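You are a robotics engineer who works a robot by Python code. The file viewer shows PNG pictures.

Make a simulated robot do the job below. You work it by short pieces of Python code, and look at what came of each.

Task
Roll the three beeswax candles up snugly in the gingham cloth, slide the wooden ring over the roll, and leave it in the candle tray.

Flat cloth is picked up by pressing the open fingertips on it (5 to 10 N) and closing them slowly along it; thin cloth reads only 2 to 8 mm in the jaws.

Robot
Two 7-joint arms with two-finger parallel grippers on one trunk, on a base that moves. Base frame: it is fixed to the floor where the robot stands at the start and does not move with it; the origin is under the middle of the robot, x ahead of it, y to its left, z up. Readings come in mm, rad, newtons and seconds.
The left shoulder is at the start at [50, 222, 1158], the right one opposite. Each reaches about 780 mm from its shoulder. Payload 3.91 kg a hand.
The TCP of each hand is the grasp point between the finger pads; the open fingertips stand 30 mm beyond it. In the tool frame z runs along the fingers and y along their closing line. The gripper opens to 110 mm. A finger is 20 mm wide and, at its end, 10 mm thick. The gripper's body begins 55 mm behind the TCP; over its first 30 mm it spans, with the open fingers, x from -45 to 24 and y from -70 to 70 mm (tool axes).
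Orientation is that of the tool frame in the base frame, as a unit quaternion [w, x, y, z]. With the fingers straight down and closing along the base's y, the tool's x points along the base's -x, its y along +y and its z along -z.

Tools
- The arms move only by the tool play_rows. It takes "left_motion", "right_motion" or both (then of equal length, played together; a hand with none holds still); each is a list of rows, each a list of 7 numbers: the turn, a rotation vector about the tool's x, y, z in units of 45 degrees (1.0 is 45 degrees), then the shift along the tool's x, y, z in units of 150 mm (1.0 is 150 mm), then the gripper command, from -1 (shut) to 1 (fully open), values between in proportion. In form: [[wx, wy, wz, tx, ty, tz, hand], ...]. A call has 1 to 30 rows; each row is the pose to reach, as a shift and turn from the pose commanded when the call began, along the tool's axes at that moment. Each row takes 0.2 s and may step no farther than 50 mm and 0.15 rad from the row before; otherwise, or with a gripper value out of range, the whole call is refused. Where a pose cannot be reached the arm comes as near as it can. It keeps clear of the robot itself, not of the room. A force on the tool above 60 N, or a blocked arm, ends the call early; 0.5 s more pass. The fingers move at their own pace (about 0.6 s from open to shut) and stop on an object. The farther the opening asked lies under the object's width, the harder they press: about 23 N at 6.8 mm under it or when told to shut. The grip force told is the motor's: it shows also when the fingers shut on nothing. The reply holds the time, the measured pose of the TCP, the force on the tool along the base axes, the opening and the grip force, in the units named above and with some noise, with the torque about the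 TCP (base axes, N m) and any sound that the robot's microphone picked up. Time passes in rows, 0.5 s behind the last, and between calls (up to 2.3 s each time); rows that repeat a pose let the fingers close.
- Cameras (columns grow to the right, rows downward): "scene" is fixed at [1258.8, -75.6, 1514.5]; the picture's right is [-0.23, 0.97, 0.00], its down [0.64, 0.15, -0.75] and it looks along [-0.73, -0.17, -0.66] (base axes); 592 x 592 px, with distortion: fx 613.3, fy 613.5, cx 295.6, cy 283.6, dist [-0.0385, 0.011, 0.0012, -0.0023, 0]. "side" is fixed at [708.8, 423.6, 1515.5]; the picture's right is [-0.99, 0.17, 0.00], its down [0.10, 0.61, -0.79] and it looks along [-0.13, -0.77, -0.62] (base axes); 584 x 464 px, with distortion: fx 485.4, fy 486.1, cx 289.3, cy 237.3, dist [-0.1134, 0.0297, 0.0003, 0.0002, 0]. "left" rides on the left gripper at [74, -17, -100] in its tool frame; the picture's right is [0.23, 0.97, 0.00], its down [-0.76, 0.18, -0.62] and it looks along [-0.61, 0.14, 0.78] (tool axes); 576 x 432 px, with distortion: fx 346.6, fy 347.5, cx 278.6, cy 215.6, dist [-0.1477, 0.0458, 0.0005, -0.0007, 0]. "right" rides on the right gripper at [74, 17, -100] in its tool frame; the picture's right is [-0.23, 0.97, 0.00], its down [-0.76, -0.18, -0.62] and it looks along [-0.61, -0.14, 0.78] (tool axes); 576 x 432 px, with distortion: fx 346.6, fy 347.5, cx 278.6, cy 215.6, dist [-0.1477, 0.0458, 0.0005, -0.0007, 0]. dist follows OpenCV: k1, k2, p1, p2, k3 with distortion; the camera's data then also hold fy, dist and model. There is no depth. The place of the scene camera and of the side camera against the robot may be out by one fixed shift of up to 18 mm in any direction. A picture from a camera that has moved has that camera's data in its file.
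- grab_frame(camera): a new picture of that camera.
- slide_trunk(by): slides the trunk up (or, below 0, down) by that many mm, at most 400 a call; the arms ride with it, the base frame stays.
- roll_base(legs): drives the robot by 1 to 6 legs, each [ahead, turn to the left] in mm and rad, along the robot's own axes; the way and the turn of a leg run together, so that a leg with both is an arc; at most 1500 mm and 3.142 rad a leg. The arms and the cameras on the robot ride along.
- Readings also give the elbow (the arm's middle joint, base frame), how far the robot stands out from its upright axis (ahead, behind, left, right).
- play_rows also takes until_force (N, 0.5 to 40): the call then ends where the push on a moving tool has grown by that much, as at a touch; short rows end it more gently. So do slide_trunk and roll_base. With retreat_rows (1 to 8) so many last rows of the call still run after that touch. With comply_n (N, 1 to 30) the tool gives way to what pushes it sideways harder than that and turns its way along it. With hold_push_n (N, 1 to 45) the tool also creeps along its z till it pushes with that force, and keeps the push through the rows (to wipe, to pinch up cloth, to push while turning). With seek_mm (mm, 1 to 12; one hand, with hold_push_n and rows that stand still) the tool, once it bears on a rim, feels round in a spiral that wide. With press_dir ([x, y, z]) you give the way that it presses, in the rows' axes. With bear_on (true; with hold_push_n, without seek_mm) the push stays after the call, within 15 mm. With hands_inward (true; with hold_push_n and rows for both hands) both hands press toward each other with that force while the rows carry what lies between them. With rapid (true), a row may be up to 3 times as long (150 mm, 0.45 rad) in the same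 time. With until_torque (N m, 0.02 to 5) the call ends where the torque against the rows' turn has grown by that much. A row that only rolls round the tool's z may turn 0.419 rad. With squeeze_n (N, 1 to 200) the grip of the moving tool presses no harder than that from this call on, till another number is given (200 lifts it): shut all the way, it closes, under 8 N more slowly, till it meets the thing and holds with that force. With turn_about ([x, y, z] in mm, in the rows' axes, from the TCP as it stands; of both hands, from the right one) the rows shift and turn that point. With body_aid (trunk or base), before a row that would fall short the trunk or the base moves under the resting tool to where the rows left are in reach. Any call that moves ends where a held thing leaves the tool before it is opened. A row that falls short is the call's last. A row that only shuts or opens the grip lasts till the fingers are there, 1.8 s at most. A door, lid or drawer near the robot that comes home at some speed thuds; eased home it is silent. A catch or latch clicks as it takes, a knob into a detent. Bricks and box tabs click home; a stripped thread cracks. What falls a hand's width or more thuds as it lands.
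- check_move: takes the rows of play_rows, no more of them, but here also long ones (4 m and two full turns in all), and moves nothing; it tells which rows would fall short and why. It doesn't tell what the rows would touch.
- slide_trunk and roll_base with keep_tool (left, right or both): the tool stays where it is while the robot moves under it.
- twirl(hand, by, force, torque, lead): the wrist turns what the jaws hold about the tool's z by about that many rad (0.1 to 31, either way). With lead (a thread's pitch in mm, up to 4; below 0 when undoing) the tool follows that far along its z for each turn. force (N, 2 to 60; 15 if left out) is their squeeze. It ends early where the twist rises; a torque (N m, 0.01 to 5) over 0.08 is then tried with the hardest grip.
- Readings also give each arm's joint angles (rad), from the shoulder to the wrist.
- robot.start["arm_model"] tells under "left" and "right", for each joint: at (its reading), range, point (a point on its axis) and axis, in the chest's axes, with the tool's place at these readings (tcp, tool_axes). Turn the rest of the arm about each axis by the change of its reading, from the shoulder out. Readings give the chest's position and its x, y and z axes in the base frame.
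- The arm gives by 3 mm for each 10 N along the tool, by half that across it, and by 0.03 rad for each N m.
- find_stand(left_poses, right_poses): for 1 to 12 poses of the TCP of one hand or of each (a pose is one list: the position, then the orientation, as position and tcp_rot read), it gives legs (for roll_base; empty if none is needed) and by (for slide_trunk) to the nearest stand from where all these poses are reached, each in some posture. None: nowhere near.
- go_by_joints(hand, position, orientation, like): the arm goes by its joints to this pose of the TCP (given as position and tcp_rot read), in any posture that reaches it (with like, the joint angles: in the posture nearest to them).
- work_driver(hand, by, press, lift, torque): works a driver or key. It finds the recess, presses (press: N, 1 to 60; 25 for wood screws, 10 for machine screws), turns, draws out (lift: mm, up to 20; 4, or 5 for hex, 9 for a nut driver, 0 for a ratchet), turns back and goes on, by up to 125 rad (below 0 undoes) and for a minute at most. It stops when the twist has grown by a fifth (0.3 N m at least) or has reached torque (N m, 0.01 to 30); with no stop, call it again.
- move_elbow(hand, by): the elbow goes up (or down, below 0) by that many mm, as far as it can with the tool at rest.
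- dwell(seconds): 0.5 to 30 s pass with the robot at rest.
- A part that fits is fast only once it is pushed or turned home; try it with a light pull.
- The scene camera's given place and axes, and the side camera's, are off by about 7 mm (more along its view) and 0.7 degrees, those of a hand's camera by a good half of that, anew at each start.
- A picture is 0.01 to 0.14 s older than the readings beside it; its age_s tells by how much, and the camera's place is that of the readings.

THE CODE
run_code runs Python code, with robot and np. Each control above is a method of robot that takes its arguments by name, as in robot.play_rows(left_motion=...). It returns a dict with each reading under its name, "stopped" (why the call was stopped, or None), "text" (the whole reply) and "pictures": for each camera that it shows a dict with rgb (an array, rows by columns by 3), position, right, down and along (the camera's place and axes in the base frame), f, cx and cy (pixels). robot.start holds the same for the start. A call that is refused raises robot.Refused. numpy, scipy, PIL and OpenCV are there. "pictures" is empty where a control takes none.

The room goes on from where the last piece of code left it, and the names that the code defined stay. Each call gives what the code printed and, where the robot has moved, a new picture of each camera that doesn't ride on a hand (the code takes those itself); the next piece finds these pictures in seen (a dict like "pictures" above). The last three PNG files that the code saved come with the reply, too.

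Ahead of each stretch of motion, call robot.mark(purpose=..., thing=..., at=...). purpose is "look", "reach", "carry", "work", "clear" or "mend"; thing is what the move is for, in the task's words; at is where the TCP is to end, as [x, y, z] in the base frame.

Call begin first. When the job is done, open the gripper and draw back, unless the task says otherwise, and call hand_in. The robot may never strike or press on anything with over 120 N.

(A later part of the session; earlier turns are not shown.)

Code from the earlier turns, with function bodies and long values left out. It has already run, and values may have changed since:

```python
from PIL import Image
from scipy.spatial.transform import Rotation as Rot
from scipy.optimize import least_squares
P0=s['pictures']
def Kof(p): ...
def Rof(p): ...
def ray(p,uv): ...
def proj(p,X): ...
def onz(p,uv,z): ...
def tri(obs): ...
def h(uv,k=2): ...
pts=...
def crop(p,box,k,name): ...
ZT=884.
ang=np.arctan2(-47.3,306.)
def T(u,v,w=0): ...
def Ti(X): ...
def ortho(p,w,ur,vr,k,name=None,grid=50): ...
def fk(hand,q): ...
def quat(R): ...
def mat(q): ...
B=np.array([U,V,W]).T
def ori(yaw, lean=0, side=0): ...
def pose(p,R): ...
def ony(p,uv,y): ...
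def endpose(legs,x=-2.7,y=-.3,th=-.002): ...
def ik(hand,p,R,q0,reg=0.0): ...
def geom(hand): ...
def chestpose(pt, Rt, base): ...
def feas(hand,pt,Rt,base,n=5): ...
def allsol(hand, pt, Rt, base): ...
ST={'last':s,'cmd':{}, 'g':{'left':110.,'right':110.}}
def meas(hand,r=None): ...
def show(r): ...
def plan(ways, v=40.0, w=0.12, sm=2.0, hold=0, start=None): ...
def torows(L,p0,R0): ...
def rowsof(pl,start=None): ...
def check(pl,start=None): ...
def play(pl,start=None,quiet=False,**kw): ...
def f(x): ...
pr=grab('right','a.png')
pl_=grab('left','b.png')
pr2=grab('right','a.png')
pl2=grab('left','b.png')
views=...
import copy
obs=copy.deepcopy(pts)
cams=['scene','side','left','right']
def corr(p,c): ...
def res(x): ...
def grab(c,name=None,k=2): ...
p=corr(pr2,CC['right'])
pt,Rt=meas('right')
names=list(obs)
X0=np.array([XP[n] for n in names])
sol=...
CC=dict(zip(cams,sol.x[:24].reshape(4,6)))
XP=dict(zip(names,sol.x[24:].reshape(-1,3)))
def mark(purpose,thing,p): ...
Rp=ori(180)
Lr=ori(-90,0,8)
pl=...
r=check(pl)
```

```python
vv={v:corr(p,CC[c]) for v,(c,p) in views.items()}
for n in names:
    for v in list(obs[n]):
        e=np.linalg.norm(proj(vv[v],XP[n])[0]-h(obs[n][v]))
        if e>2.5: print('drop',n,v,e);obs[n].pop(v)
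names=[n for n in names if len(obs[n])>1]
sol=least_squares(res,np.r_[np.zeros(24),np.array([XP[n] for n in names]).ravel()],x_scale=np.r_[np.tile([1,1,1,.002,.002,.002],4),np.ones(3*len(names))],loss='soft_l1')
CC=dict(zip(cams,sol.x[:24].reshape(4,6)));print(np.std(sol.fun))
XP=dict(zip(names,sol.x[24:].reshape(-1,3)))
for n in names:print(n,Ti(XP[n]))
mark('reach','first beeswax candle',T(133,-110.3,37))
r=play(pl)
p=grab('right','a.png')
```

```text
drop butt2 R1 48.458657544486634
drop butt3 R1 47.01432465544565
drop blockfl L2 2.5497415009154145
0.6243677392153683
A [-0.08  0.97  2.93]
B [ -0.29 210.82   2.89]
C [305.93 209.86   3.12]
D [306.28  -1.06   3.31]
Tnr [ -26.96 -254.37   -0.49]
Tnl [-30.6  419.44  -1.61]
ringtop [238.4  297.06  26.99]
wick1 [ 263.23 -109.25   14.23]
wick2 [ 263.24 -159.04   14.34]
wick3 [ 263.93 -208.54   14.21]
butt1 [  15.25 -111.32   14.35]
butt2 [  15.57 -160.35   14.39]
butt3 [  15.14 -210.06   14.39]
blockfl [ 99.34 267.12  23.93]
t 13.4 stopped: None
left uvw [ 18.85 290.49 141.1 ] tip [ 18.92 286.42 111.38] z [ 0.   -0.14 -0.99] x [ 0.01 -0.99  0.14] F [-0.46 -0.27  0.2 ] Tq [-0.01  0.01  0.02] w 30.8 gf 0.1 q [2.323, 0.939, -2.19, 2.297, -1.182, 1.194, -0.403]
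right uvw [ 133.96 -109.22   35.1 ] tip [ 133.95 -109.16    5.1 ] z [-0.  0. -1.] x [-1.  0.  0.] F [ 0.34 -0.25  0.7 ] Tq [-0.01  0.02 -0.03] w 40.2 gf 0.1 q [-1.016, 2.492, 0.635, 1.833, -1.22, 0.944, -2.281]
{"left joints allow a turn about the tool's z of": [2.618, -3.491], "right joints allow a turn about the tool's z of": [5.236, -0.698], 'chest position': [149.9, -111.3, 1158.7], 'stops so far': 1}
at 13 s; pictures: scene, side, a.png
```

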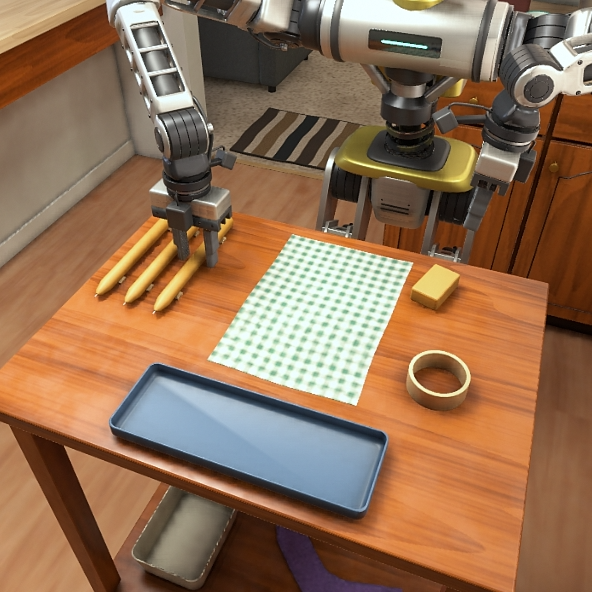

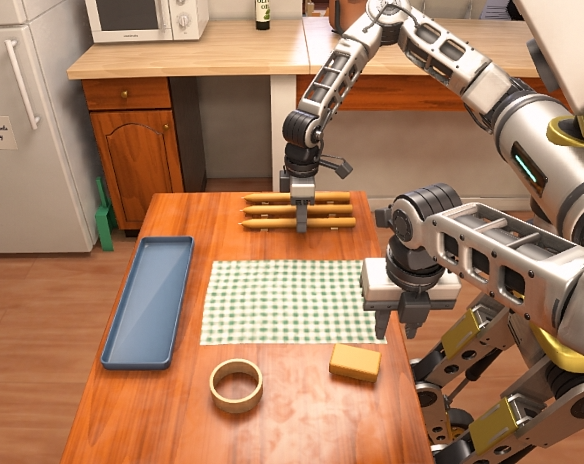

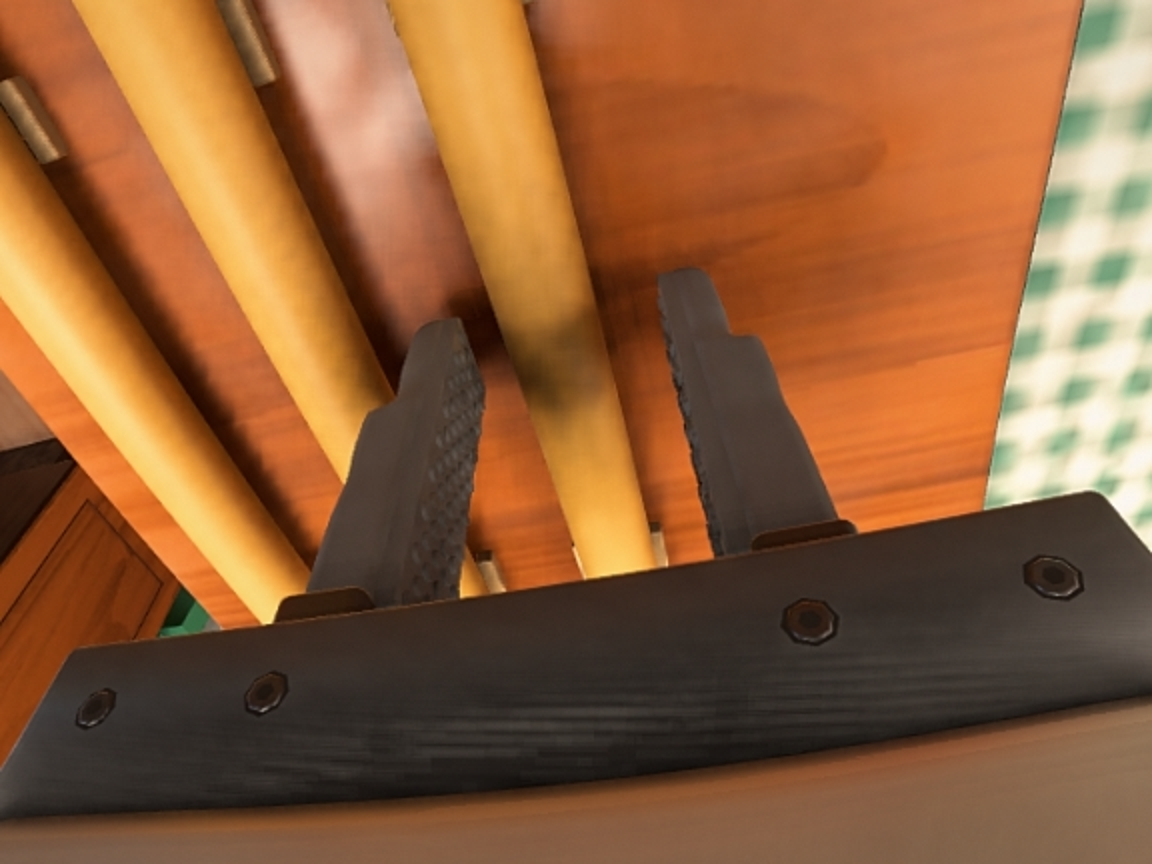

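```python
def grip(gs,n=3,**kw):
    rows={hd+'_motion':[[0,0,0,0,0,0,float(g/55-1)]]*n for hd,g in gs.items()}
    r=robot.play_rows(**rows,**kw);ST['last']={**ST['last'],**r};ST['g'].update(gs);show(r);return r
r=grip({'right':0},1,squeeze_n=15)
print(r['text'])
pg1=meas('right')
Rq=ori(90)
pl=plan({'right':[(T(134,-110,70),ori(180),0,1.5),(T(145,60,85),ori(105),0),(T(151,105,70),Rq,0),(T(151,105,49),Rq,0,2)]})
check(pl)
if 15<r['right_width']<24:
    mark('carry','first beeswax candle',T(151,105,37))
    r=play(pl);p=grab('right','a.png')
```

```text
t 14.6 stopped: None
left uvw [ 18.61 290.05 141.3 ] tip [ 18.58 286.05 111.57] z [-0.   -0.13 -0.99] x [ 0.   -0.99  0.13] F [-0.05  0.3  -0.3 ] Tq [ 0.03 -0.02  0.02] w 30.8 gf 0.1 q [2.323, 0.937, -2.19, 2.297, -1.182, 1.194, -0.405]
right uvw [ 133.6 -111.5   35.9] tip [ 133.5  -111.81    5.9 ] z [-0.   -0.01 -1.  ] x [-1.  0.  0.] F [-0.7  -3.95  0.6 ] Tq [-0.1   0.02 -0.04] w 19.8 gf 13.9 q [-1.014, 2.498, 0.634, 1.829, -1.22, 0.951, -2.279]
{"right joints allow a turn about the tool's z of": [5.236, -0.698], 'chest position': [149.7, -111.7, 1158.7], 'stops so far': 1}
clock: 14.6
left_position: [492.7, 11.5, 1025.3]
left_tcp_rot: [-0.051, -0.65, 0.757, -0.043]
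left_ft_force: [0.0, 0.3, -0.3]
left_mean force: [-0.03, 0.2, 0.03]
left_torque: [0.03, -0.02, 0.02]
left_width: 30.8
left_grasp_force: 0.1
left_joint angles: [2.323, 0.937, -2.19, 2.297, -1.182, 1.194, -0.405]
left_elbow: [413.5, 307.5, 1278.4]
right_position: [545.0, -402.9, 919.9]
right_tcp_rot: [-0.002, 0.079, 0.997, -0.005]
right_ft_force: [-1.3, -3.8, 0.6]
right_mean force: [-0.32, -2.33, 0.49]
right_torque: [-0.1, 0.04, -0.04]
right_width: 19.8
right_grasp_force: 13.9
right_joint angles: [-1.014, 2.498, 0.634, 1.829, -1.22, 0.951, -2.279]
right_elbow: [354.1, -537.6, 1276.2]
right joints allow a turn about the tool's z of: [5.236, -0.698]
trunk travel left (down, up): [-400.0, 82.0]
robot x, y, heading: [150.4, -113.1, -0.157]
stands out: [486.0, 293.0, 521.0, 466.0]
chest position: [149.7, -111.7, 1158.7]
chest axes: [[0.9882, -0.1533, 0.0001], [0.1533, 0.9882, 0.0003], [-0.0002, -0.0003, 1.0]]
stops so far: 1
19 rows: right hand would fall short: row 9, 10, 11, 12, 13, 14, 15, 16, 17, 18, 19 (row 9: joint 1, 2 at its end (1 is at the shoulder); short by 15.0 mm and 0.105 rad; another posture of the arm reaches the last pose; with body_aid the robot looks for a place from which the rows are in reach)
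t 17.1 stopped: None
left uvw [ 18.86 290.39 141.3 ] tip [ 18.84 286.31 111.58] z [-0.   -0.14 -0.99] x [ 0.   -0.99  0.14] F [-1.31 -0.71 -1.1 ] Tq [0.   0.   0.01] w 30.8 gf 0.2 q [2.327, 0.939, -2.187, 2.295, -1.176, 1.197, -0.407]
right uvw [138.66 -25.72  78.5 ] tip [138.92 -25.41  48.5 ] z [ 0.01  0.01 -1.  ] x [-0.8   0.59 -0.  ] F [ 0.77  0.93 -0.7 ] Tq [0. 0. 0.] w 19.7 gf 13.5 q [-1.154, 2.559, 1.016, 1.801, -1.29, 1.187, -1.436]
{'right hand out of reach, approached as far as the arm can': 'row 9 (row 9: joint 1, 2 at its end (1 is at the shoulder); short by 16.0 mm and 0.122 rad)', "right joints allow a turn about the tool's z of": [4.363, -1.571], 'chest position': [149.5, -110.6, 1157.3], 'stops so far': 1}
at 17 s; pictures: scene, side, a.png
```

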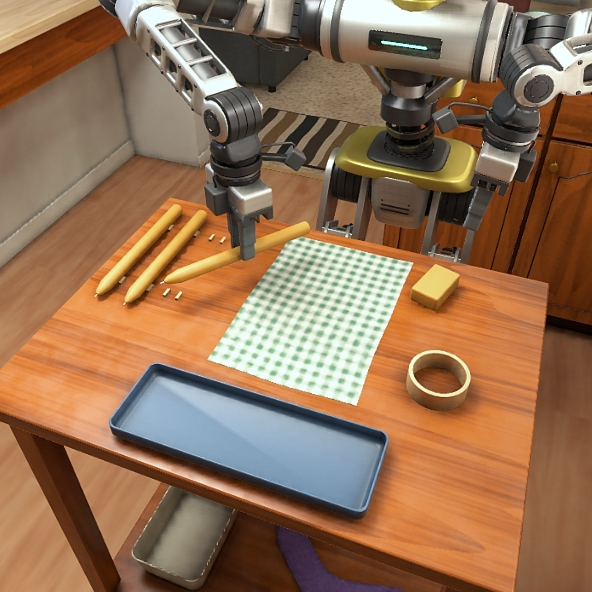

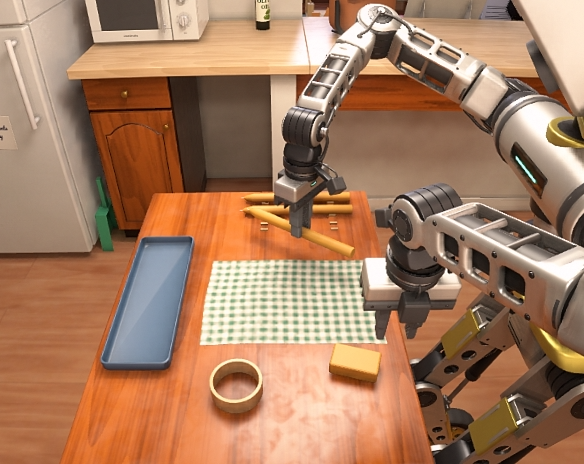

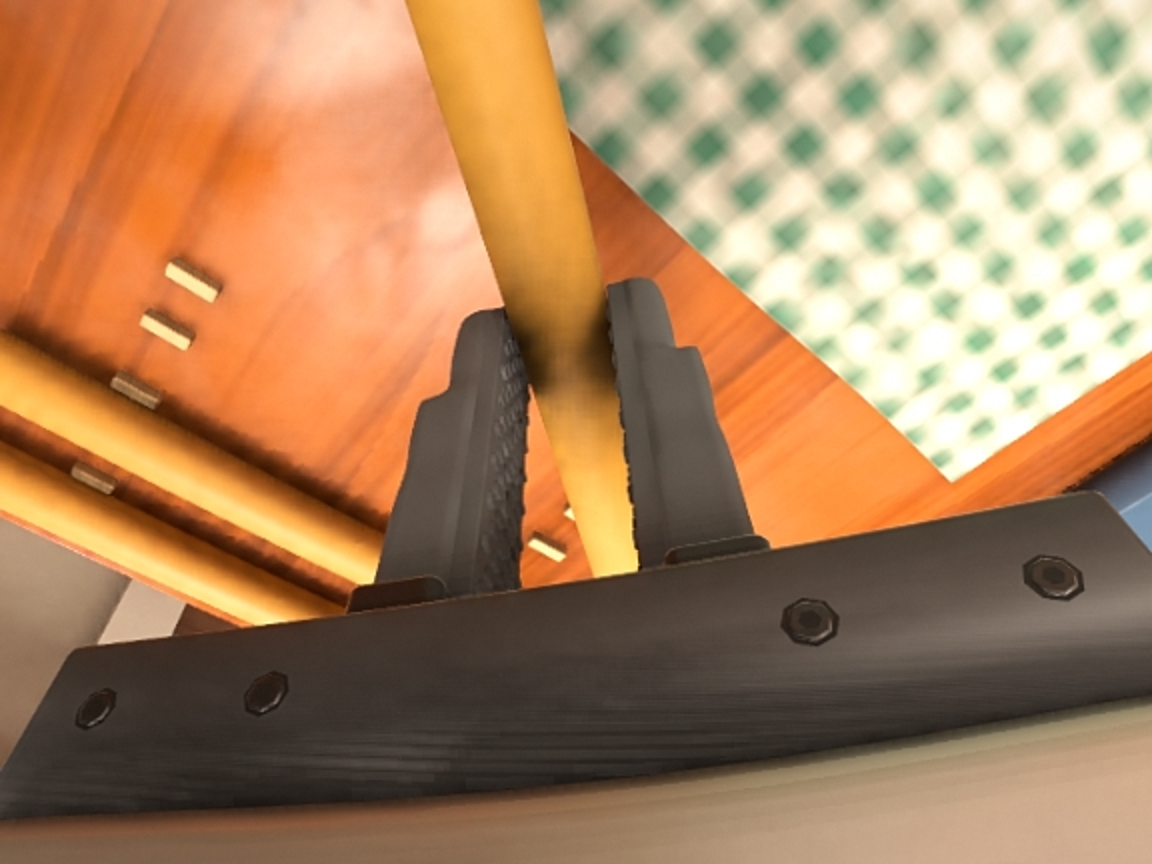

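```python
def tochest(p,R,r=None):
    r=r or ST['last'];C=np.array(r['chest axes']).T;return C.T@(p-np.array(r['chest position'])),C.T@R
def fromchest(p,R,r=None):
    r=r or ST['last'];C=np.array(r['chest axes']).T;return C@p+np.array(r['chest position']),C@R
def ikw(hand,p,R,q0,reg=0.3):
    pc,Rc=tochest(p,R);q,e=ik(hand,pc,Rc,np.array(q0,float),reg);q,e=ik(hand,pc,Rc,q,0.01);return q,e
qn=np.array(ST['last']['right_joint angles'])
p1,R1=T(120,-70,170),ori(145)
qa,e=ikw('right',p1,R1,qn);print(qa,e)
check(plan({'right':[(p1,R1,0)]}))
for q0 in ([1.66,.29,-1.84,1.84,-1.55,1.31,0],[1.2,.4,-1.2,1.7,-1.9,1.5,0],[2.0,.3,-2.2,1.6,-1.2,1.2,0]):
    qb,e=ikw('right',T(151,95,140),ori(90),q0);print(qb,e)
    for t in np.linspace(0,1,9):
        pp,RR,_=fk('right',qa+(qb-qa)*t);pp,RR=fromchest(pp,RR)
        print('  ',Ti(pp).round(),Ti(pp+24*RR[:,2]+120*RR[:,0]).round(),Ti(pp+24*RR[:,2]-130*RR[:,0]).round(),B.T@RR[:,2])
```

```text
[-0.96  2.4   1.08  1.85 -1.16  1.41 -1.57] 8.575203019182321e-13
5 rows: every row is in reach
[ 1.8   0.28 -1.69  1.51 -1.35  1.53 -0.36] 5.307593035764769e-12
   [120. -70. 170.] [ 22.  -1. 146.] [ 226. -145.  146.] [-0.  0. -1.]
   [ 127. -209.  203.] [  79. -100.  173.] [ 183. -327.  185.] [ 0.1  -0.01 -1.  ]
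   [  99. -300.  191.] [ 103. -178.  181.] [ 102. -427.  153.] [ 0.15  0.11 -0.98]
   [  85. -318.  140.] [ 121. -203.  160.] [  55. -427.   72.] [ 0.17  0.31 -0.93]
   [ 105. -263.   91.] [ 153. -158.  134.] [  61. -349.    2.] [ 0.13  0.52 -0.84]
   [ 139. -157.   76.] [181. -55. 129.] [  93. -235.  -20.] [ 0.01  0.64 -0.77]
   [156. -39.  93.] [182.  71. 140.] [ 121. -129.    3.] [-0.14  0.59 -0.8 ]
   [151.  53. 118.] [158. 173. 138.] [136. -60.  51.] [-0.17  0.36 -0.92]
   [151.  95. 140.] [151. 215. 116.] [151. -35. 116.] [-0.  0. -1.]
[ 1.45  0.24 -1.23  1.51 -1.71  1.88 -0.34] 3.481770752392825e-12
   [120. -70. 170.] [ 22.  -1. 146.] [ 226. -145.  146.] [-0.  0. -1.]
   [ 127. -211.  203.] [  77. -104.  169.] [ 186. -329.  189.] [ 0.09 -0.05 -0.99]
   [  96. -310.  193.] [  97. -189.  171.] [ 102. -439.  167.] [ 0.12  0.02 -0.99]
   [  73. -343.  141.] [ 108. -226.  143.] [  40. -461.   91.] [ 0.11  0.18 -0.98]
   [  82. -306.   82.] [ 133. -197.  103.] [  30. -406.   13.] [ 0.07  0.37 -0.93]
   [ 116. -216.   51.] [ 166. -109.   82.] [  61. -309.  -27.] [-0.02  0.49 -0.87]
   [ 149. -101.   60.] [184.  13.  89.] [ 104. -201.  -14.] [-0.13  0.47 -0.87]
   [159.  10.  97.] [173. 131. 107.] [ 136. -107.   39.] [-0.16  0.29 -0.94]
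   [151.  95. 140.] [151. 215. 116.] [151. -35. 116.] [-0.  0. -1.]
[ 2.02  0.22 -1.99  1.51 -1.1   1.32 -0.43] 7.017836144507568e-12
   [120. -70. 170.] [ 22.  -1. 146.] [ 226. -145.  146.] [-0.  0. -1.]
   [ 125. -209.  202.] [ 79. -99. 176.] [ 180. -328.  180.] [ 0.1   0.03 -0.99]
   [  99. -294.  187.] [ 104. -172.  186.] [ 103. -417.  138.] [ 0.17  0.19 -0.97]
   [  93. -297.  135.] [ 127. -185.  171.] [  67. -397.   53.] [ 0.21  0.43 -0.88]
   [ 120. -223.   95.] [ 161. -125.  156.] [  83. -296.   -8.] [ 0.15  0.65 -0.75]
   [ 148. -103.   93.] [182.  -8. 163.] [ 111. -168.  -16.] [-0.01  0.75 -0.66]
   [150.  16. 113.] [166. 121. 173.] [123. -65.  13.] [-0.18  0.67 -0.72]
   [137.  89. 126.] [135. 208. 153.] [129. -21.  53.] [-0.21  0.4  -0.89]
   [151.  95. 140.] [151. 215. 116.] [151. -35. 116.] [-0.  0. -1.]
at 17 s; pictures: scene, side
```

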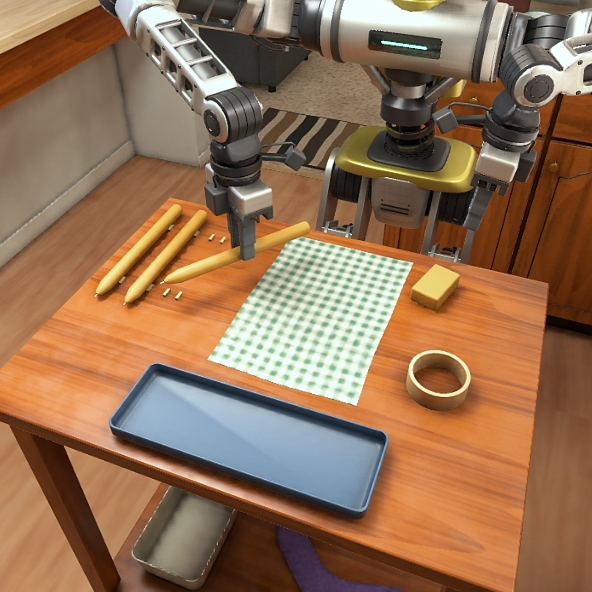

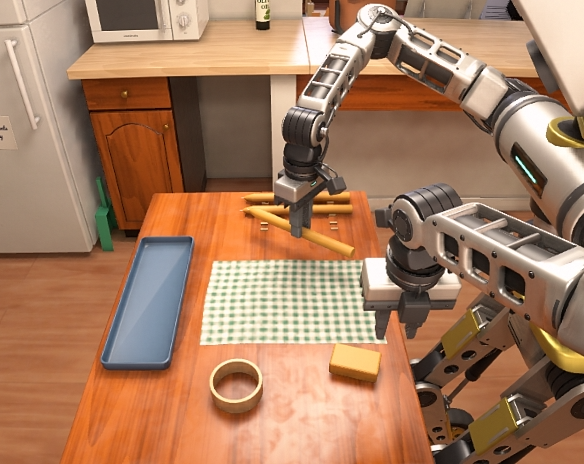

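```python
out=[]
def sweep(qa,qb,n=13):
    L=[]
    for t in np.linspace(0,1,n):
        pp,RR,_=fk('right',qa+(qb-qa)*t);pp,RR=fromchest(pp,RR)
        L.append((Ti(pp),Ti(pp+24*RR[:,2]+120*RR[:,0]),Ti(pp+24*RR[:,2]-130*RR[:,0]),B.T@RR[:,2]))
    return L
for lift,qa_ in((0,qn),(1,qa)):
 out=[]
 for u in(60,110,150):
  for v in(-150,-80,0,80):
    for w in(140,190,240):
      for yaw in(145,110):
        for q0 in ([1.6,.8,-1.7,1.9,-1.5,1.3,-1],[1.1,.9,-1.1,1.9,-1.7,1.5,-1],[2.0,.8,-2.1,1.9,-1.2,1.2,-1]):
            qb,e=ikw('right',T(u,v,w),ori(yaw),q0)
            if e>.5 or qb[1]>1.4: continue
            L=sweep(qa_,qb);P=np.array([l[0] for l in L])
            low=min(min(l[1][2],l[2][2]) for l in L);ln=np.linalg.norm(np.diff(P,axis=0),axis=1).sum()+np.linalg.norm(P[-1]-[151,105,45])
            ab=P[-1]-P[0];dev=max(np.linalg.norm(p-P[0]-ab*np.clip((p-P[0])@ab/(ab@ab),0,1)) for p in P)
            out.append((round(ln),round(low),round(dev),round(P[:,2].min()),u,v,w,yaw,qb))
 print('lift',lift)
 for o in sorted([o for o in out if o[1]>=50 and o[2]<200],key=lambda o:o[0])[:8]:print(o)
 print(' best dev');
 for o in sorted([o for o in out if o[1]>=50],key=lambda o:o[2])[:5]:print(o)
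```

```text
lift 0
(848, 55, 176, 79, 60, -150, 140, 145, array([ 1.29,  1.12, -1.04,  2.12, -1.52,  1.87, -1.56]))
(848, 55, 176, 79, 60, -150, 140, 110, array([ 1.28,  1.12, -1.03,  2.12, -1.53,  1.88, -0.94]))
(867, 55, 173, 79, 60, -150, 190, 145, array([ 1.42,  1.08, -1.01,  2.07, -1.41,  1.98, -1.53]))
(867, 55, 173, 79, 60, -150, 190, 110, array([ 1.42,  1.08, -1.01,  2.07, -1.41,  1.98, -0.92]))
(884, 55, 189, 79, 60, -150, 140, 145, array([ 1.79,  1.18, -1.62,  2.12, -1.42,  1.66, -1.58]))
(885, 55, 189, 79, 60, -150, 140, 110, array([ 1.81,  1.17, -1.64,  2.12, -1.41,  1.65, -0.97]))
(898, 55, 182, 79, 60, -150, 190, 145, array([ 1.87,  1.15, -1.54,  2.07, -1.31,  1.78, -1.57]))
(900, 55, 183, 79, 60, -150, 190, 110, array([ 1.9 ,  1.15, -1.57,  2.07, -1.3 ,  1.77, -0.97]))
 best dev
(867, 55, 173, 79, 60, -150, 190, 145, array([ 1.42,  1.08, -1.01,  2.07, -1.41,  1.98, -1.53]))
(867, 55, 173, 79, 60, -150, 190, 110, array([ 1.42,  1.08, -1.01,  2.07, -1.41,  1.98, -0.92]))
(848, 55, 176, 79, 60, -150, 140, 145, array([ 1.29,  1.12, -1.04,  2.12, -1.52,  1.87, -1.56]))
(848, 55, 176, 79, 60, -150, 140, 110, array([ 1.28,  1.12, -1.03,  2.12, -1.53,  1.88, -0.94]))
(898, 55, 182, 79, 60, -150, 190, 145, array([ 1.87,  1.15, -1.54,  2.07, -1.31,  1.78, -1.57]))
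lift 1
(740, 88, 158, 128, 60, -150, 140, 110, array([ 1.28,  1.12, -1.03,  2.12, -1.53,  1.88, -0.94]))
(741, 90, 158, 128, 60, -150, 140, 145, array([ 1.29,  1.12, -1.04,  2.12, -1.52,  1.87, -1.56]))
(753, 120, 151, 164, 60, -150, 190, 145, array([ 1.42,  1.08, -1.01,  2.07, -1.41,  1.98, -1.53]))
(753, 117, 151, 164, 60, -150, 190, 110, array([ 1.42,  1.08, -1.01,  2.07, -1.41,  1.98, -0.92]))
(754, 80, 165, 126, 60, -150, 140, 145, array([ 1.79,  1.18, -1.62,  2.12, -1.42,  1.66, -1.58]))
(755, 74, 165, 126, 60, -150, 140, 110, array([ 1.81,  1.17, -1.64,  2.12, -1.41,  1.65, -0.97]))
(765, 112, 155, 162, 60, -150, 190, 145, array([ 1.87,  1.15, -1.54,  2.07, -1.31,  1.78, -1.57]))
(766, 105, 156, 162, 60, -150, 190, 110, array([ 1.9 ,  1.15, -1.57,  2.07, -1.3 ,  1.77, -0.97]))
 best dev
(753, 120, 151, 164, 60, -150, 190, 145, array([ 1.42,  1.08, -1.01,  2.07, -1.41,  1.98, -1.53]))
(753, 117, 151, 164, 60, -150, 190, 110, array([ 1.42,  1.08, -1.01,  2.07, -1.41,  1.98, -0.92]))
(788, 144, 154, 170, 60, -150, 240, 145, array([ 1.76,  1.08, -1.23,  1.99, -1.27,  1.98, -1.54]))
(788, 138, 154, 170, 60, -150, 240, 110, array([ 1.76,  1.08, -1.23,  1.99, -1.27,  1.98, -0.93]))
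(765, 112, 155, 162, 60, -150, 190, 145, array([ 1.87,  1.15, -1.54,  2.07, -1.31,  1.78, -1.57]))
at 17 s; pictures: none, as the robot has not moved
```

```python
def ok(pl,start=None): return 'every row is in reach' in check(pl,start)['text']
mark('carry','first beeswax candle',T(151,105,37))
pl=plan({'right':[(T(105,-100,165),ori(135),0)]})
assert ok(pl);r=play(pl)
qb,e=ikw('right',T(60,-145,165),ori(120),[1.6,1.12,-1.4,2.1,-1.45,1.75,-1.1]);print(qb,e)
L=sweep(np.array(r['right_joint angles']),qb);low=min(min(l[1][2],l[2][2]) for l in L);print(low)
assert low>60
r=robot.go_by_joints(hand='right',position=[float(a) for a in T(60,-145,165)],orientation=quat(ori(120)),like=[float(a) for a in qb]);ST['last']={**ST['last'],**r};show(r)
pl=plan({'right':[(T(145,85,100),ori(93),0),(T(151,105,72),Rq,0),(T(151,105,49),Rq,0,2)]})
assert ok(pl);r=play(pl);p=grab('right','a.png')
```

```text
5 rows: every row is in reach
t 18.5 stopped: None
left uvw [ 18.76 290.37 141.1 ] tip [ 18.74 286.3  111.38] z [-0.   -0.14 -0.99] x [ 0.   -0.99  0.14] F [ 0.37 -0.45 -0.5 ] Tq [-0.03 -0.04 -0.03] w 30.8 gf 0.1 q [2.325, 0.939, -2.189, 2.295, -1.18, 1.196, -0.407]
right uvw [104.49 -99.91 164.6 ] tip [ 104.45 -100.02  134.6 ] z [-0. -0. -1.] x [-0.71  0.7  -0.  ] F [-0.58 -0.8  -1.4 ] Tq [-0.02 -0.02  0.01] w 19.7 gf 13.4 q [-0.904, 2.295, 1.018, 1.934, -1.18, 1.408, -1.431]
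{"right joints allow a turn about the tool's z of": [4.538, -1.571], 'chest position': [150.6, -111.2, 1157.7], 'stops so far': 1}
[ 1.65  1.14 -1.36  2.11 -1.4   1.79 -1.1 ] 8.174633646318646e-12
93.47616493163002
Traceback (most recent call last):
  File "code16", line 9, in <module>
    r=robot.go_by_joints(hand='right',position=[float(a) for a in T(60,-145,165)],orientation=quat(ori(120)),like=[float(a) for a in qb]);ST['last']={**ST['last'],**r};show(r)
Refused: it found no way there; nothing moved
at 18 s; pictures: scene, side
```

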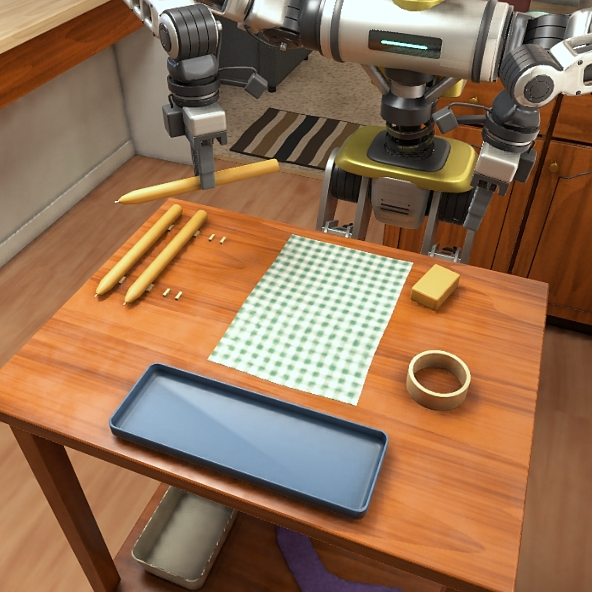

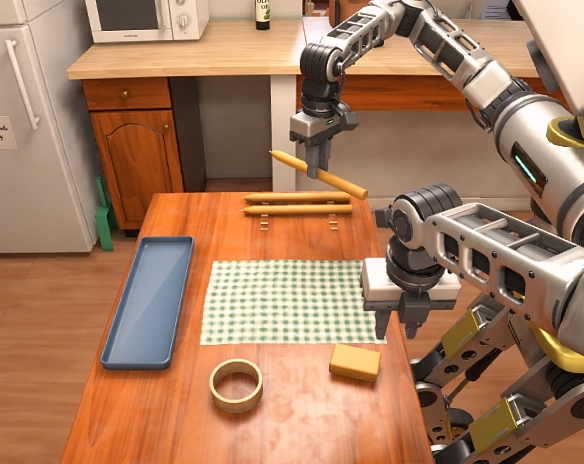

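```python
qa=np.array(ST['last']['right_joint angles'])
for l in sweep(qa,qb):print([x.round(1) for x in l])
out=[]
for u in(0,30,60,100):
  for v in(-300,-250,-200,-150):
    for w in(165,210,260):
        for q0 in ([1.6,1.2,-1.5,2.0,-1.4,1.6,-1.3],[1.0,1.2,-.9,2.0,-1.5,1.7,-1.3],[2.1,1.2,-2.0,2.0,-1.2,1.4,-1.3]):
            q,e=ikw('right',T(u,v,w),ori(125),q0)
            if e>.5 or q[1]>1.45: continue
            L=sweep(qa,q);P=np.array([l[0] for l in L])
            low=min(min(l[1][2],l[2][2]) for l in L);ln=np.linalg.norm(np.diff(P,axis=0),axis=1).sum()+np.linalg.norm(P[-1]-[151,105,45])
            ab=P[-1]-P[0];dev=max(np.linalg.norm(p-P[0]-ab*np.clip((p-P[0])@ab/(ab@ab),0,1)) for p in P)
            out.append((round(ln),round(low),round(dev),round(P[:,2].min()),u,v,w,q))
for o in sorted([o for o in out if o[2]<110 and o[3]>135],key=lambda o:o[0])[:20]:print(o)
```

```text
[array([105.3, -99.2, 165.9]), array([ 19.7, -15.1, 141.8]), array([ 197.9, -190.4,  141.9]), array([ 0., -0., -1.])]
[array([ 101.8, -161.4,  185.2]), array([ 32.6, -66. , 152.2]), array([ 178.8, -267.9,  171.2]), array([ 0. , -0.1, -1. ])]
[array([  88.2, -213.6,  198.2]), array([  35.9, -109.2,  161.6]), array([ 147.8, -331.2,  188.1]), array([ 0.1, -0.1, -1. ])]
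[array([  69.5, -252.8,  201.7]), array([  32.6, -141.5,  166.6]), array([ 112.8, -377.1,  189.9]), array([ 0.1, -0.1, -1. ])]
[array([  51.3, -277.2,  195.9]), array([  26.5, -161. ,  166.3]), array([  81.4, -404.7,  178. ]), array([ 0.1, -0. , -1. ])]
[array([  37.8, -286.6,  183.4]), array([  20.8, -167.3,  161.9]), array([  59.3, -414.3,  156.9]), array([ 0.1,  0. , -1. ])]
[array([  31.3, -282.2,  168.5]), array([  17.2, -161.3,  155.7]), array([  49.2, -408.2,  132.8]), array([ 0.1,  0.1, -1. ])]
[array([  31.4, -266.4,  155.2]), array([  15.5, -145.2,  150. ]), array([  50.7, -389.6,  111.5]), array([ 0. ,  0.2, -1. ])]
[array([  36.3, -242.6,  146.4]), array([  14.5, -122.1,  146.4]), array([  61.1, -362.9,   97.6]), array([ 0. ,  0.2, -1. ])]
[array([  43.4, -214.6,  143.6]), array([ 12.6, -96.2, 144.7]), array([  76.8, -332.3,   93.5]), array([ 0. ,  0.2, -1. ])]
[array([  50.4, -186.6,  146.4]), array([  9.1, -71.4, 144.1]), array([  94.3, -302.2,   99.8]), array([-0. ,  0.2, -1. ])]
[array([  55.9, -162.4,  153.9]), array([  4.3, -51.9, 143.1]), array([ 110.9, -276.4,  115.9]), array([-0. ,  0.1, -1. ])]
[array([  60., -145.,  165.]), array([  0. , -41.1, 141. ]), array([ 125. , -257.6,  141. ]), array([-0.,  0., -1.])]
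(663, 135, 80, 163, 0, -200, 165, array([ 1.14,  1.41, -0.78,  2.28, -1.38,  1.89, -1.3 ]))
(673, 128, 88, 159, 30, -200, 165, array([ 1.16,  1.31, -0.8 ,  2.18, -1.44,  1.94, -1.33]))
(691, 142, 77, 166, 0, -200, 210, array([ 1.48,  1.37, -0.96,  2.22, -1.26,  1.99, -1.27]))
(694, 119, 105, 154, 60, -200, 165, array([ 1.2 ,  1.21, -0.84,  2.06, -1.5 ,  1.97, -1.37]))
(702, 142, 89, 166, 30, -200, 210, array([ 1.52,  1.3 , -1.04,  2.12, -1.32,  1.99, -1.31]))
(703, 117, 99, 154, 30, -200, 165, array([ 1.72,  1.37, -1.42,  2.18, -1.38,  1.79, -1.35]))
(706, 138, 61, 164, 30, -250, 165, array([ 1.12,  1.45, -0.79,  2.1 , -1.45,  1.88, -1.53]))
(711, 142, 84, 166, 0, -200, 210, array([ 1.82,  1.4 , -1.33,  2.22, -1.23,  1.92, -1.3 ]))
(716, 142, 94, 166, 30, -200, 210, array([ 1.81,  1.32, -1.36,  2.12, -1.28,  1.91, -1.33]))
(720, 140, 106, 166, 60, -200, 210, array([ 1.55,  1.22, -1.09,  2.01, -1.37,  1.99, -1.36]))
(727, 133, 76, 161, 60, -250, 165, array([ 1.15,  1.34, -0.81,  1.99, -1.51,  1.93, -1.55]))
(729, 100, 107, 147, 30, -200, 165, array([ 2.22,  1.36, -1.97,  2.18, -1.33,  1.69, -1.38]))
(730, 132, 109, 166, 60, -200, 210, array([ 1.8 ,  1.25, -1.39,  2.01, -1.33,  1.9 , -1.38]))
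(733, 111, 105, 154, 0, -200, 165, array([ 2.23,  1.45, -1.94,  2.28, -1.32,  1.74, -1.34]))
(742, 137, 95, 166, 0, -200, 210, array([ 2.32,  1.4 , -1.88,  2.22, -1.2 ,  1.84, -1.33]))
(742, 142, 63, 166, 30, -250, 210, array([ 1.51,  1.42, -1.05,  2.04, -1.36,  1.99, -1.51]))
(743, 126, 101, 166, 30, -200, 210, array([ 2.3 ,  1.32, -1.92,  2.12, -1.23,  1.79, -1.37]))
(758, 142, 93, 166, 0, -200, 260, array([ 2.19,  1.33, -1.58,  2.12, -1.11,  1.99, -1.29]))
(758, 142, 93, 166, 0, -200, 260, array([ 2.19,  1.33, -1.58,  2.12, -1.11,  1.99, -1.29]))
(759, 142, 103, 166, 30, -200, 260, array([ 2.07,  1.26, -1.5 ,  2.02, -1.17,  1.98, -1.33]))
at 18 s; pictures: none, as the robot has not moved
```

```python
done=False
for (u,v,w,q0) in [(60,-200,165,[1.7,1.27,-1.45,2.06,-1.4,1.75,-1.4]),(60,-250,165,[1.7,1.38,-1.45,2.0,-1.4,1.75,-1.5]),(60,-250,165,[1.15,1.34,-.81,2.0,-1.5,1.9,-1.55]),(100,-200,200,[1.9,1.1,-1.6,1.9,-1.3,1.7,-1.4]),(100,-250,200,[1.9,1.25,-1.6,1.9,-1.3,1.7,-1.5])]:
    q,e=ikw('right',T(u,v,w),ori(125),q0)
    L=sweep(qa,q);low=min(min(l[1][2],l[2][2]) for l in L);print(u,v,w,q,round(e,2),round(low))
    if low<80: continue
    try:
        r=robot.go_by_joints(hand='right',position=[float(a) for a in T(u,v,w)],orientation=quat(ori(125)),like=[float(a) for a in q]);ST['last']={**ST['last'],**r};show(r);done=True;break
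    except robot.Refused as ex: print('refused',ex)
if done:
    pl=plan({'right':[(T(145,80,100),ori(93),0),(T(151,105,72),Rq,0),(T(151,105,49),Rq,0,2)]})
    if ok(pl): r=play(pl);p=grab('right','a.png')
```

```text
60 -200 165 [ 1.72  1.29 -1.45  2.06 -1.41  1.78 -1.39] 0.0 107
t 24.0 stopped: None
left uvw [ 18.85 290.49 141.3 ] tip [ 18.82 286.41 111.58] z [-0.   -0.14 -0.99] x [ 0.   -0.99  0.14] F [-0.71 -0.62  0.3 ] Tq [0.03 0.   0.  ] w 30.8 gf 0.0 q [2.32, 0.935, -2.196, 2.299, -1.189, 1.185, -0.403]
right uvw [  60.81 -200.97  164.1 ] tip [  60.7  -200.92  134.1 ] z [-0.  0. -1.] x [-0.57  0.82  0.  ] F [0.05 0.31 0.2 ] Tq [-0.03 -0.01  0.03] w 19.7 gf 13.6 q [1.698, 1.29, -1.436, 2.063, -1.414, 1.778, -1.389]
{'chest position': [148.6, -111.2, 1160.8], 'stops so far': 1}
13 rows: every row is in reach
t 27.0 stopped: None
left uvw [ 18.76 290.37 141.2 ] tip [ 18.74 286.3  111.48] z [-0.   -0.14 -0.99] x [ 0.   -0.99  0.14] F [ 0.46 -0.33 -1.1 ] Tq [-0.01 -0.    0.01] w 30.8 gf 0.1 q [2.328, 0.937, -2.19, 2.295, -1.175, 1.196, -0.408]
right uvw [150.37 107.33  50.9 ] tip [150.55 107.17  20.9 ] z [ 0.01 -0.01 -1.  ] x [-0.    1.   -0.01] F [ 0.   -1.32 -0.9 ] Tq [ 0.04 -0.01 -0.02] w 19.7 gf 13.2 q [1.531, 0.248, -1.623, 1.503, -1.614, 1.508, -0.314]
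{"right joints allow a turn about the tool's z of": [3.316, -2.618], 'chest position': [148.1, -111.9, 1157.1], 'stops so far': 1}
at 27 s; pictures: scene, side, a.png
```

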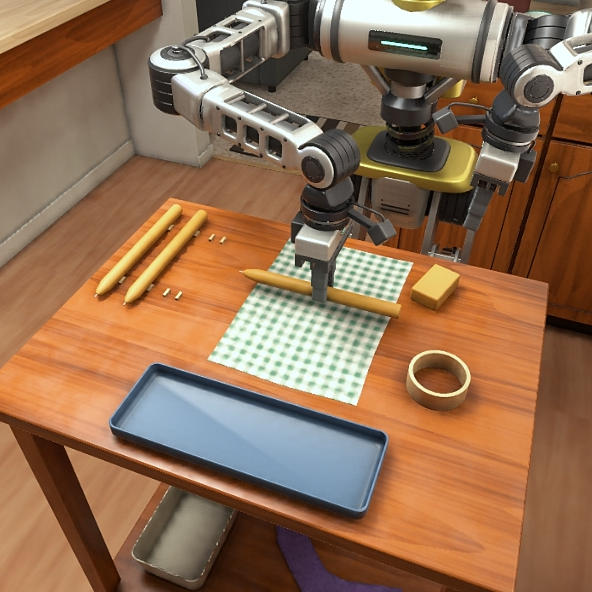

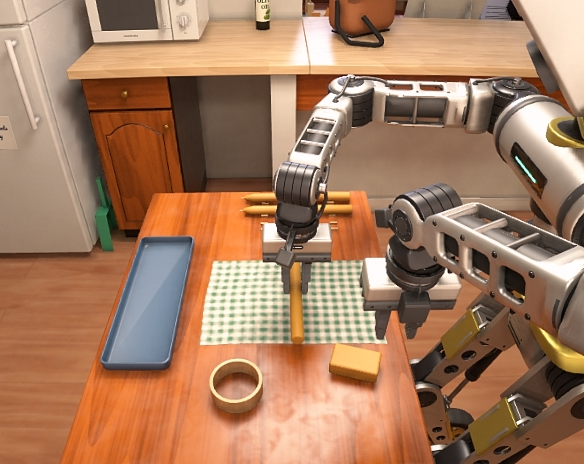

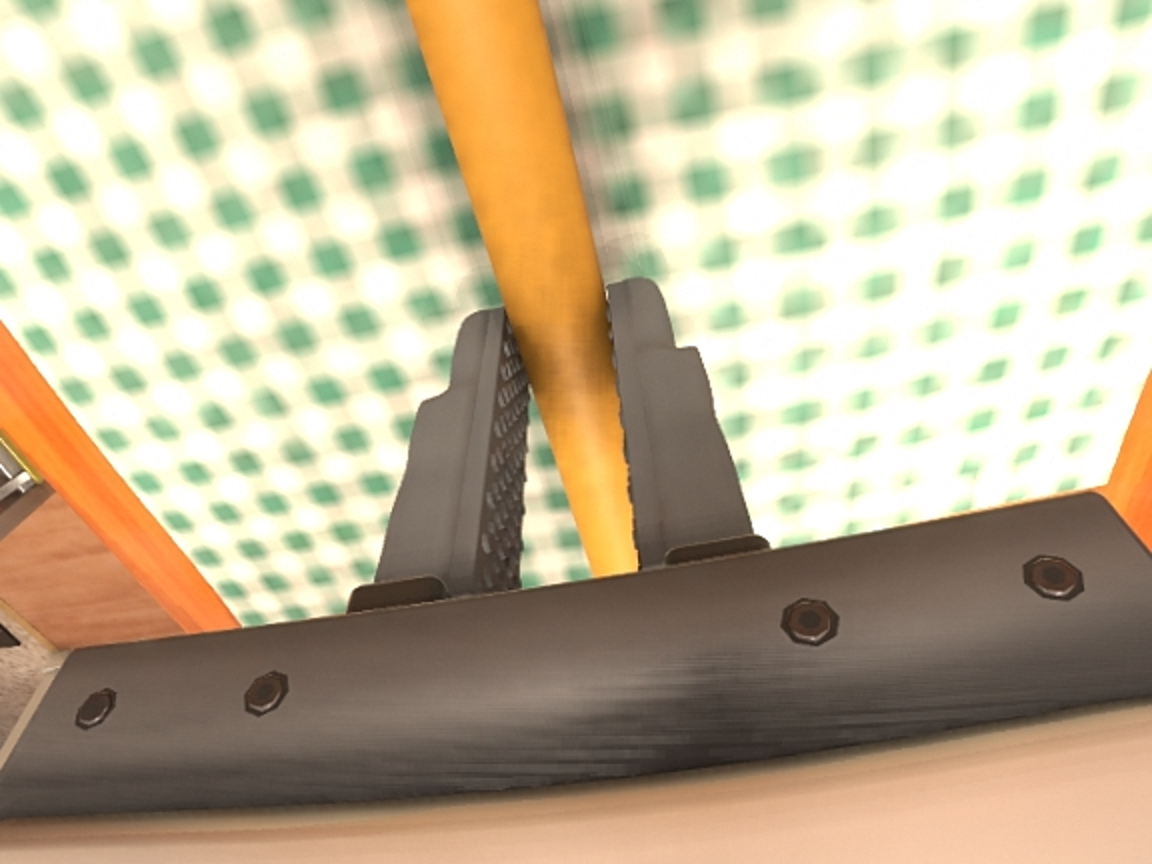

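```python
pl=plan({'right':[(T(151,106,34),Rq,0,5)]},sm=1)
r=play(pl,until_force=2.5)
p=grab('right','a.png')
```

```text
t 29.0 stopped: stopped in row 6 (right hand): the force on the tool changed by as much as was asked; the commanded pose now lies on the row's line, as far along as the tool got
left uvw [ 18.65 290.46 141.1 ] tip [ 18.63 286.38 111.38] z [-0.   -0.14 -0.99] x [ 0.   -0.99  0.14] F [-0.36 -0.26 -0.5 ] Tq [ 0.02 -0.02 -0.02] w 30.8 gf 0.0 q [2.33, 0.937, -2.189, 2.295, -1.173, 1.197, -0.408]
right uvw [150.8  103.86  34.3 ] tip [150.88 103.95   4.3 ] z [ 0.  0. -1.] x [-0.  1.  0.] F [-0.78 -0.22  0.3 ] Tq [-0.07 -0.02  0.01] w 19.7 gf 13.5 q [1.52, 0.253, -1.658, 1.499, -1.616, 1.464, -0.321]
{"right joints allow a turn about the tool's z of": [3.316, -2.618], 'chest position': [149.6, -112.4, 1155.1], 'stops so far': 1, 'stopped in row 6 (right hand)': "the force on the tool changed by as much as was asked; the commanded pose now lies on the row's line, as far along as the tool got"}
at 29 s; pictures: scene, side, a.png
```

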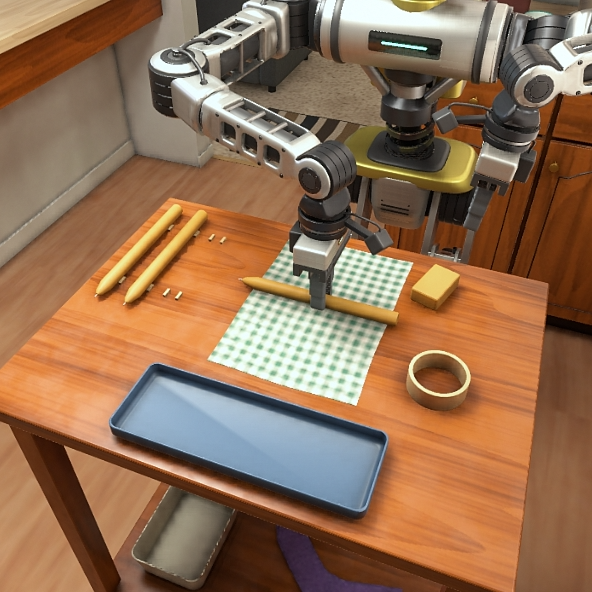

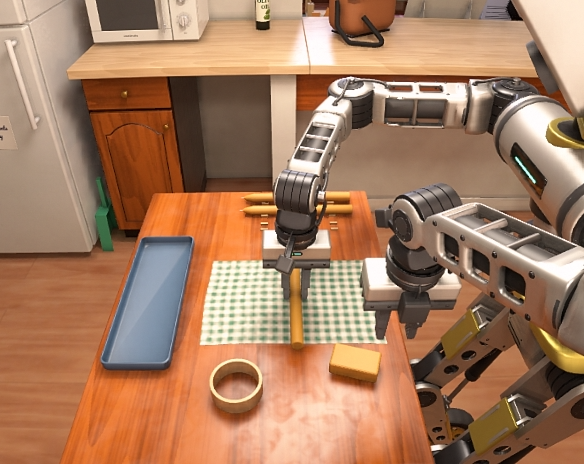

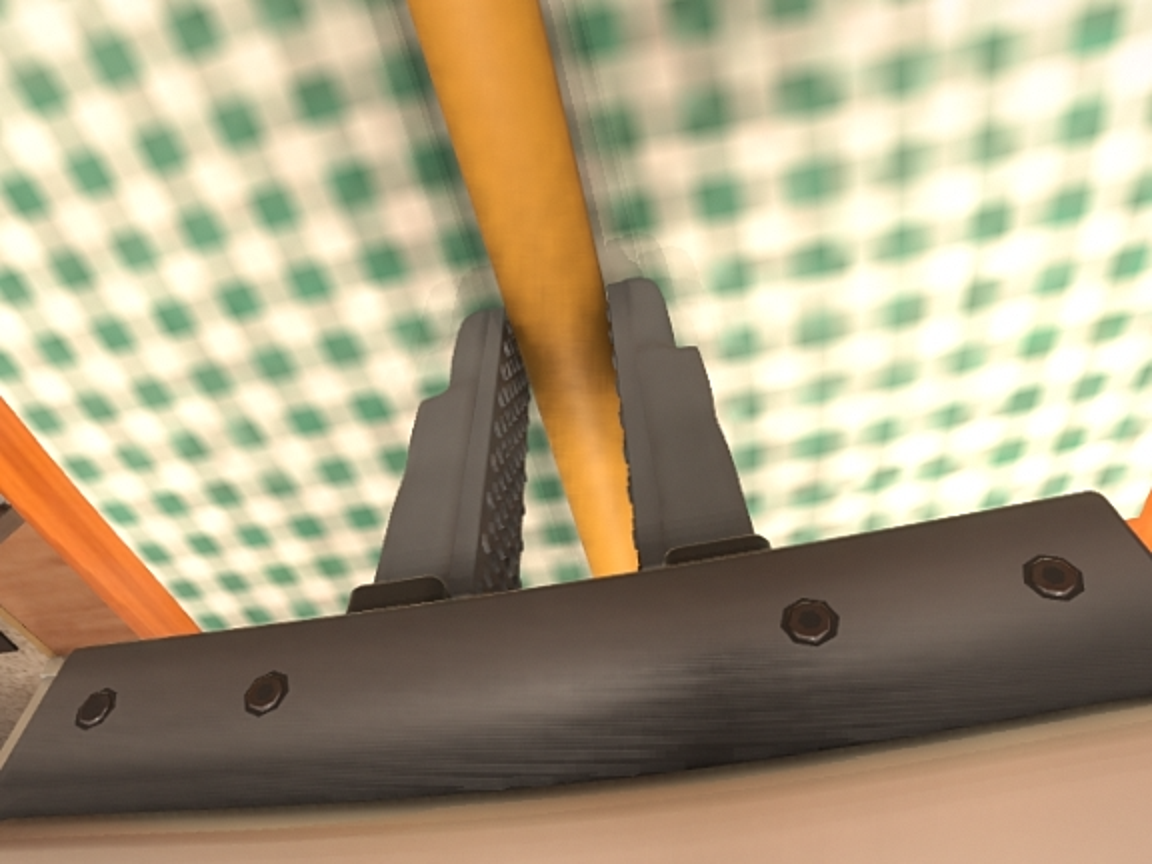

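```python
def grab(c,name=None,k=2):
    r=robot.grab_frame(camera=c);ST['last']={**ST['last'],**{a:b for a,b in r.items() if a!='pictures'}}
    p=corr(r['pictures'][c],CC[c])
    if name:
        im=Image.fromarray(p['rgb']);im.resize((im.width*k,im.height*k),Image.BICUBIC).save(name)
    return p
def roundtrip(hand,ways):
    rr=robot.check_move(**{hand+'_motion':torows([w[:3] for w in ways],*meas(hand))});print('trip:',rr['text']);return 'every row is in reach' in rr['text']
grab('right');p0,R0=meas('right');print(Ti(p0))
def toward(v): return [(p0+[0,0,42],R0,40,1.5),(T(140,v+25,85),ori(170),40),(T(134,v,70),Rp,40),(T(134,v,36),Rp,40,3)]
ways=toward(-160.5)
g=roundtrip('right',ways+[(T(134,-160,70),Rp,0),(T(125,60,85),ori(105),0),(T(116,105,49),Rq,0)])
pl=plan({'right':ways})
if g and ok(pl):
    mark('clear','first beeswax candle',p0+[0,0,42])
    r=grip({'right':36},1)
    ST['g']['right']=36;pl=plan({'right':ways})
    mark('reach','second beeswax candle',T(134,-160.5,36))
    r=play(pl);p=grab('right','a.png');show(ST['last'])
```

```text
[150.8  103.86  34.3 ]
trip: every row is in reach
20 rows: every row is in reach
t 29.6 stopped: None
left uvw [ 18.76 290.37 141.2 ] tip [ 18.74 286.3  111.48] z [-0.   -0.14 -0.99] x [ 0.   -0.99  0.14] F [ 0.41 -0.04  0.4 ] Tq [-0.01 -0.06  0.02] w 30.8 gf 0.0 q [2.33, 0.937, -2.189, 2.295, -1.173, 1.197, -0.408]
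right uvw [151.18 104.02  34.3 ] tip [151.1  104.01   4.3 ] z [-0. -0. -1.] x [-0.  1. -0.] F [ 0.72 -0.09 -0.7 ] Tq [-0.03  0.01  0.01] w 36.0 gf 0.1 q [1.52, 0.248, -1.658, 1.489, -1.607, 1.47, -0.328]
{"right joints allow a turn about the tool's z of": [3.316, -2.618], 'chest position': [149.6, -112.5, 1155.1], 'stops so far': 1}
t 34.0 stopped: None
left uvw [ 18.76 290.37 141.2 ] tip [ 18.74 286.3  111.48] z [-0.   -0.14 -0.99] x [ 0.   -0.99  0.14] F [ 0.36  0.26 -0.4 ] Tq [-0.01 -0.   -0.02] w 30.8 gf 0.0 q [2.328, 0.937, -2.19, 2.295, -1.176, 1.196, -0.407]
right uvw [ 133.03 -158.23   33.9 ] tip [ 133.15 -158.23    3.9 ] z [ 0.  0. -1.] x [-1.  0. -0.] F [-0.21  0.07  0.2 ] Tq [-0.04 -0.02 -0.02] w 39.4 gf 0.0 q [1.508, 1.026, -1.649, 1.82, -1.637, 1.449, -2.34]
{"right joints allow a turn about the tool's z of": [5.236, -0.524], 'chest position': [149.3, -110.5, 1156.4], 'stops so far': 1}
t 34.0 stopped: None
left uvw [ 18.76 290.37 141.2 ] tip [ 18.74 286.3  111.48] z [-0.   -0.14 -0.99] x [ 0.   -0.99  0.14] F [ 0.36  0.26 -0.4 ] Tq [-0.01 -0.   -0.02] w 30.8 gf 0.0 q [2.328, 0.937, -2.19, 2.295, -1.176, 1.196, -0.407]
right uvw [ 133.03 -158.23   33.9 ] tip [ 133.15 -158.23    3.9 ] z [ 0.  0. -1.] x [-1.  0. -0.] F [-0.21  0.07  0.2 ] Tq [-0.04 -0.02 -0.02] w 39.4 gf 0.0 q [1.508, 1.026, -1.649, 1.82, -1.637, 1.449, -2.34]
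{'chest position': [149.3, -110.5, 1156.4], 'stops so far': 1, "left joints allow a turn about the tool's z of": [2.618, -3.491], "right joints allow a turn about the tool's z of": [5.236, -0.524], 'right hand out of reach, approached as far as the arm can': 'row 9 (row 9: joint 1, 2 at its end (1 is at the shoulder); short by 16.0 mm and 0.122 rad)', 'stopped in row 6 (right hand)': "the force on the tool changed by as much as was asked; the commanded pose now lies on the row's line, as far along as the tool got", 'taken': ''}
at 34 s; pictures: scene, side, a.png
```

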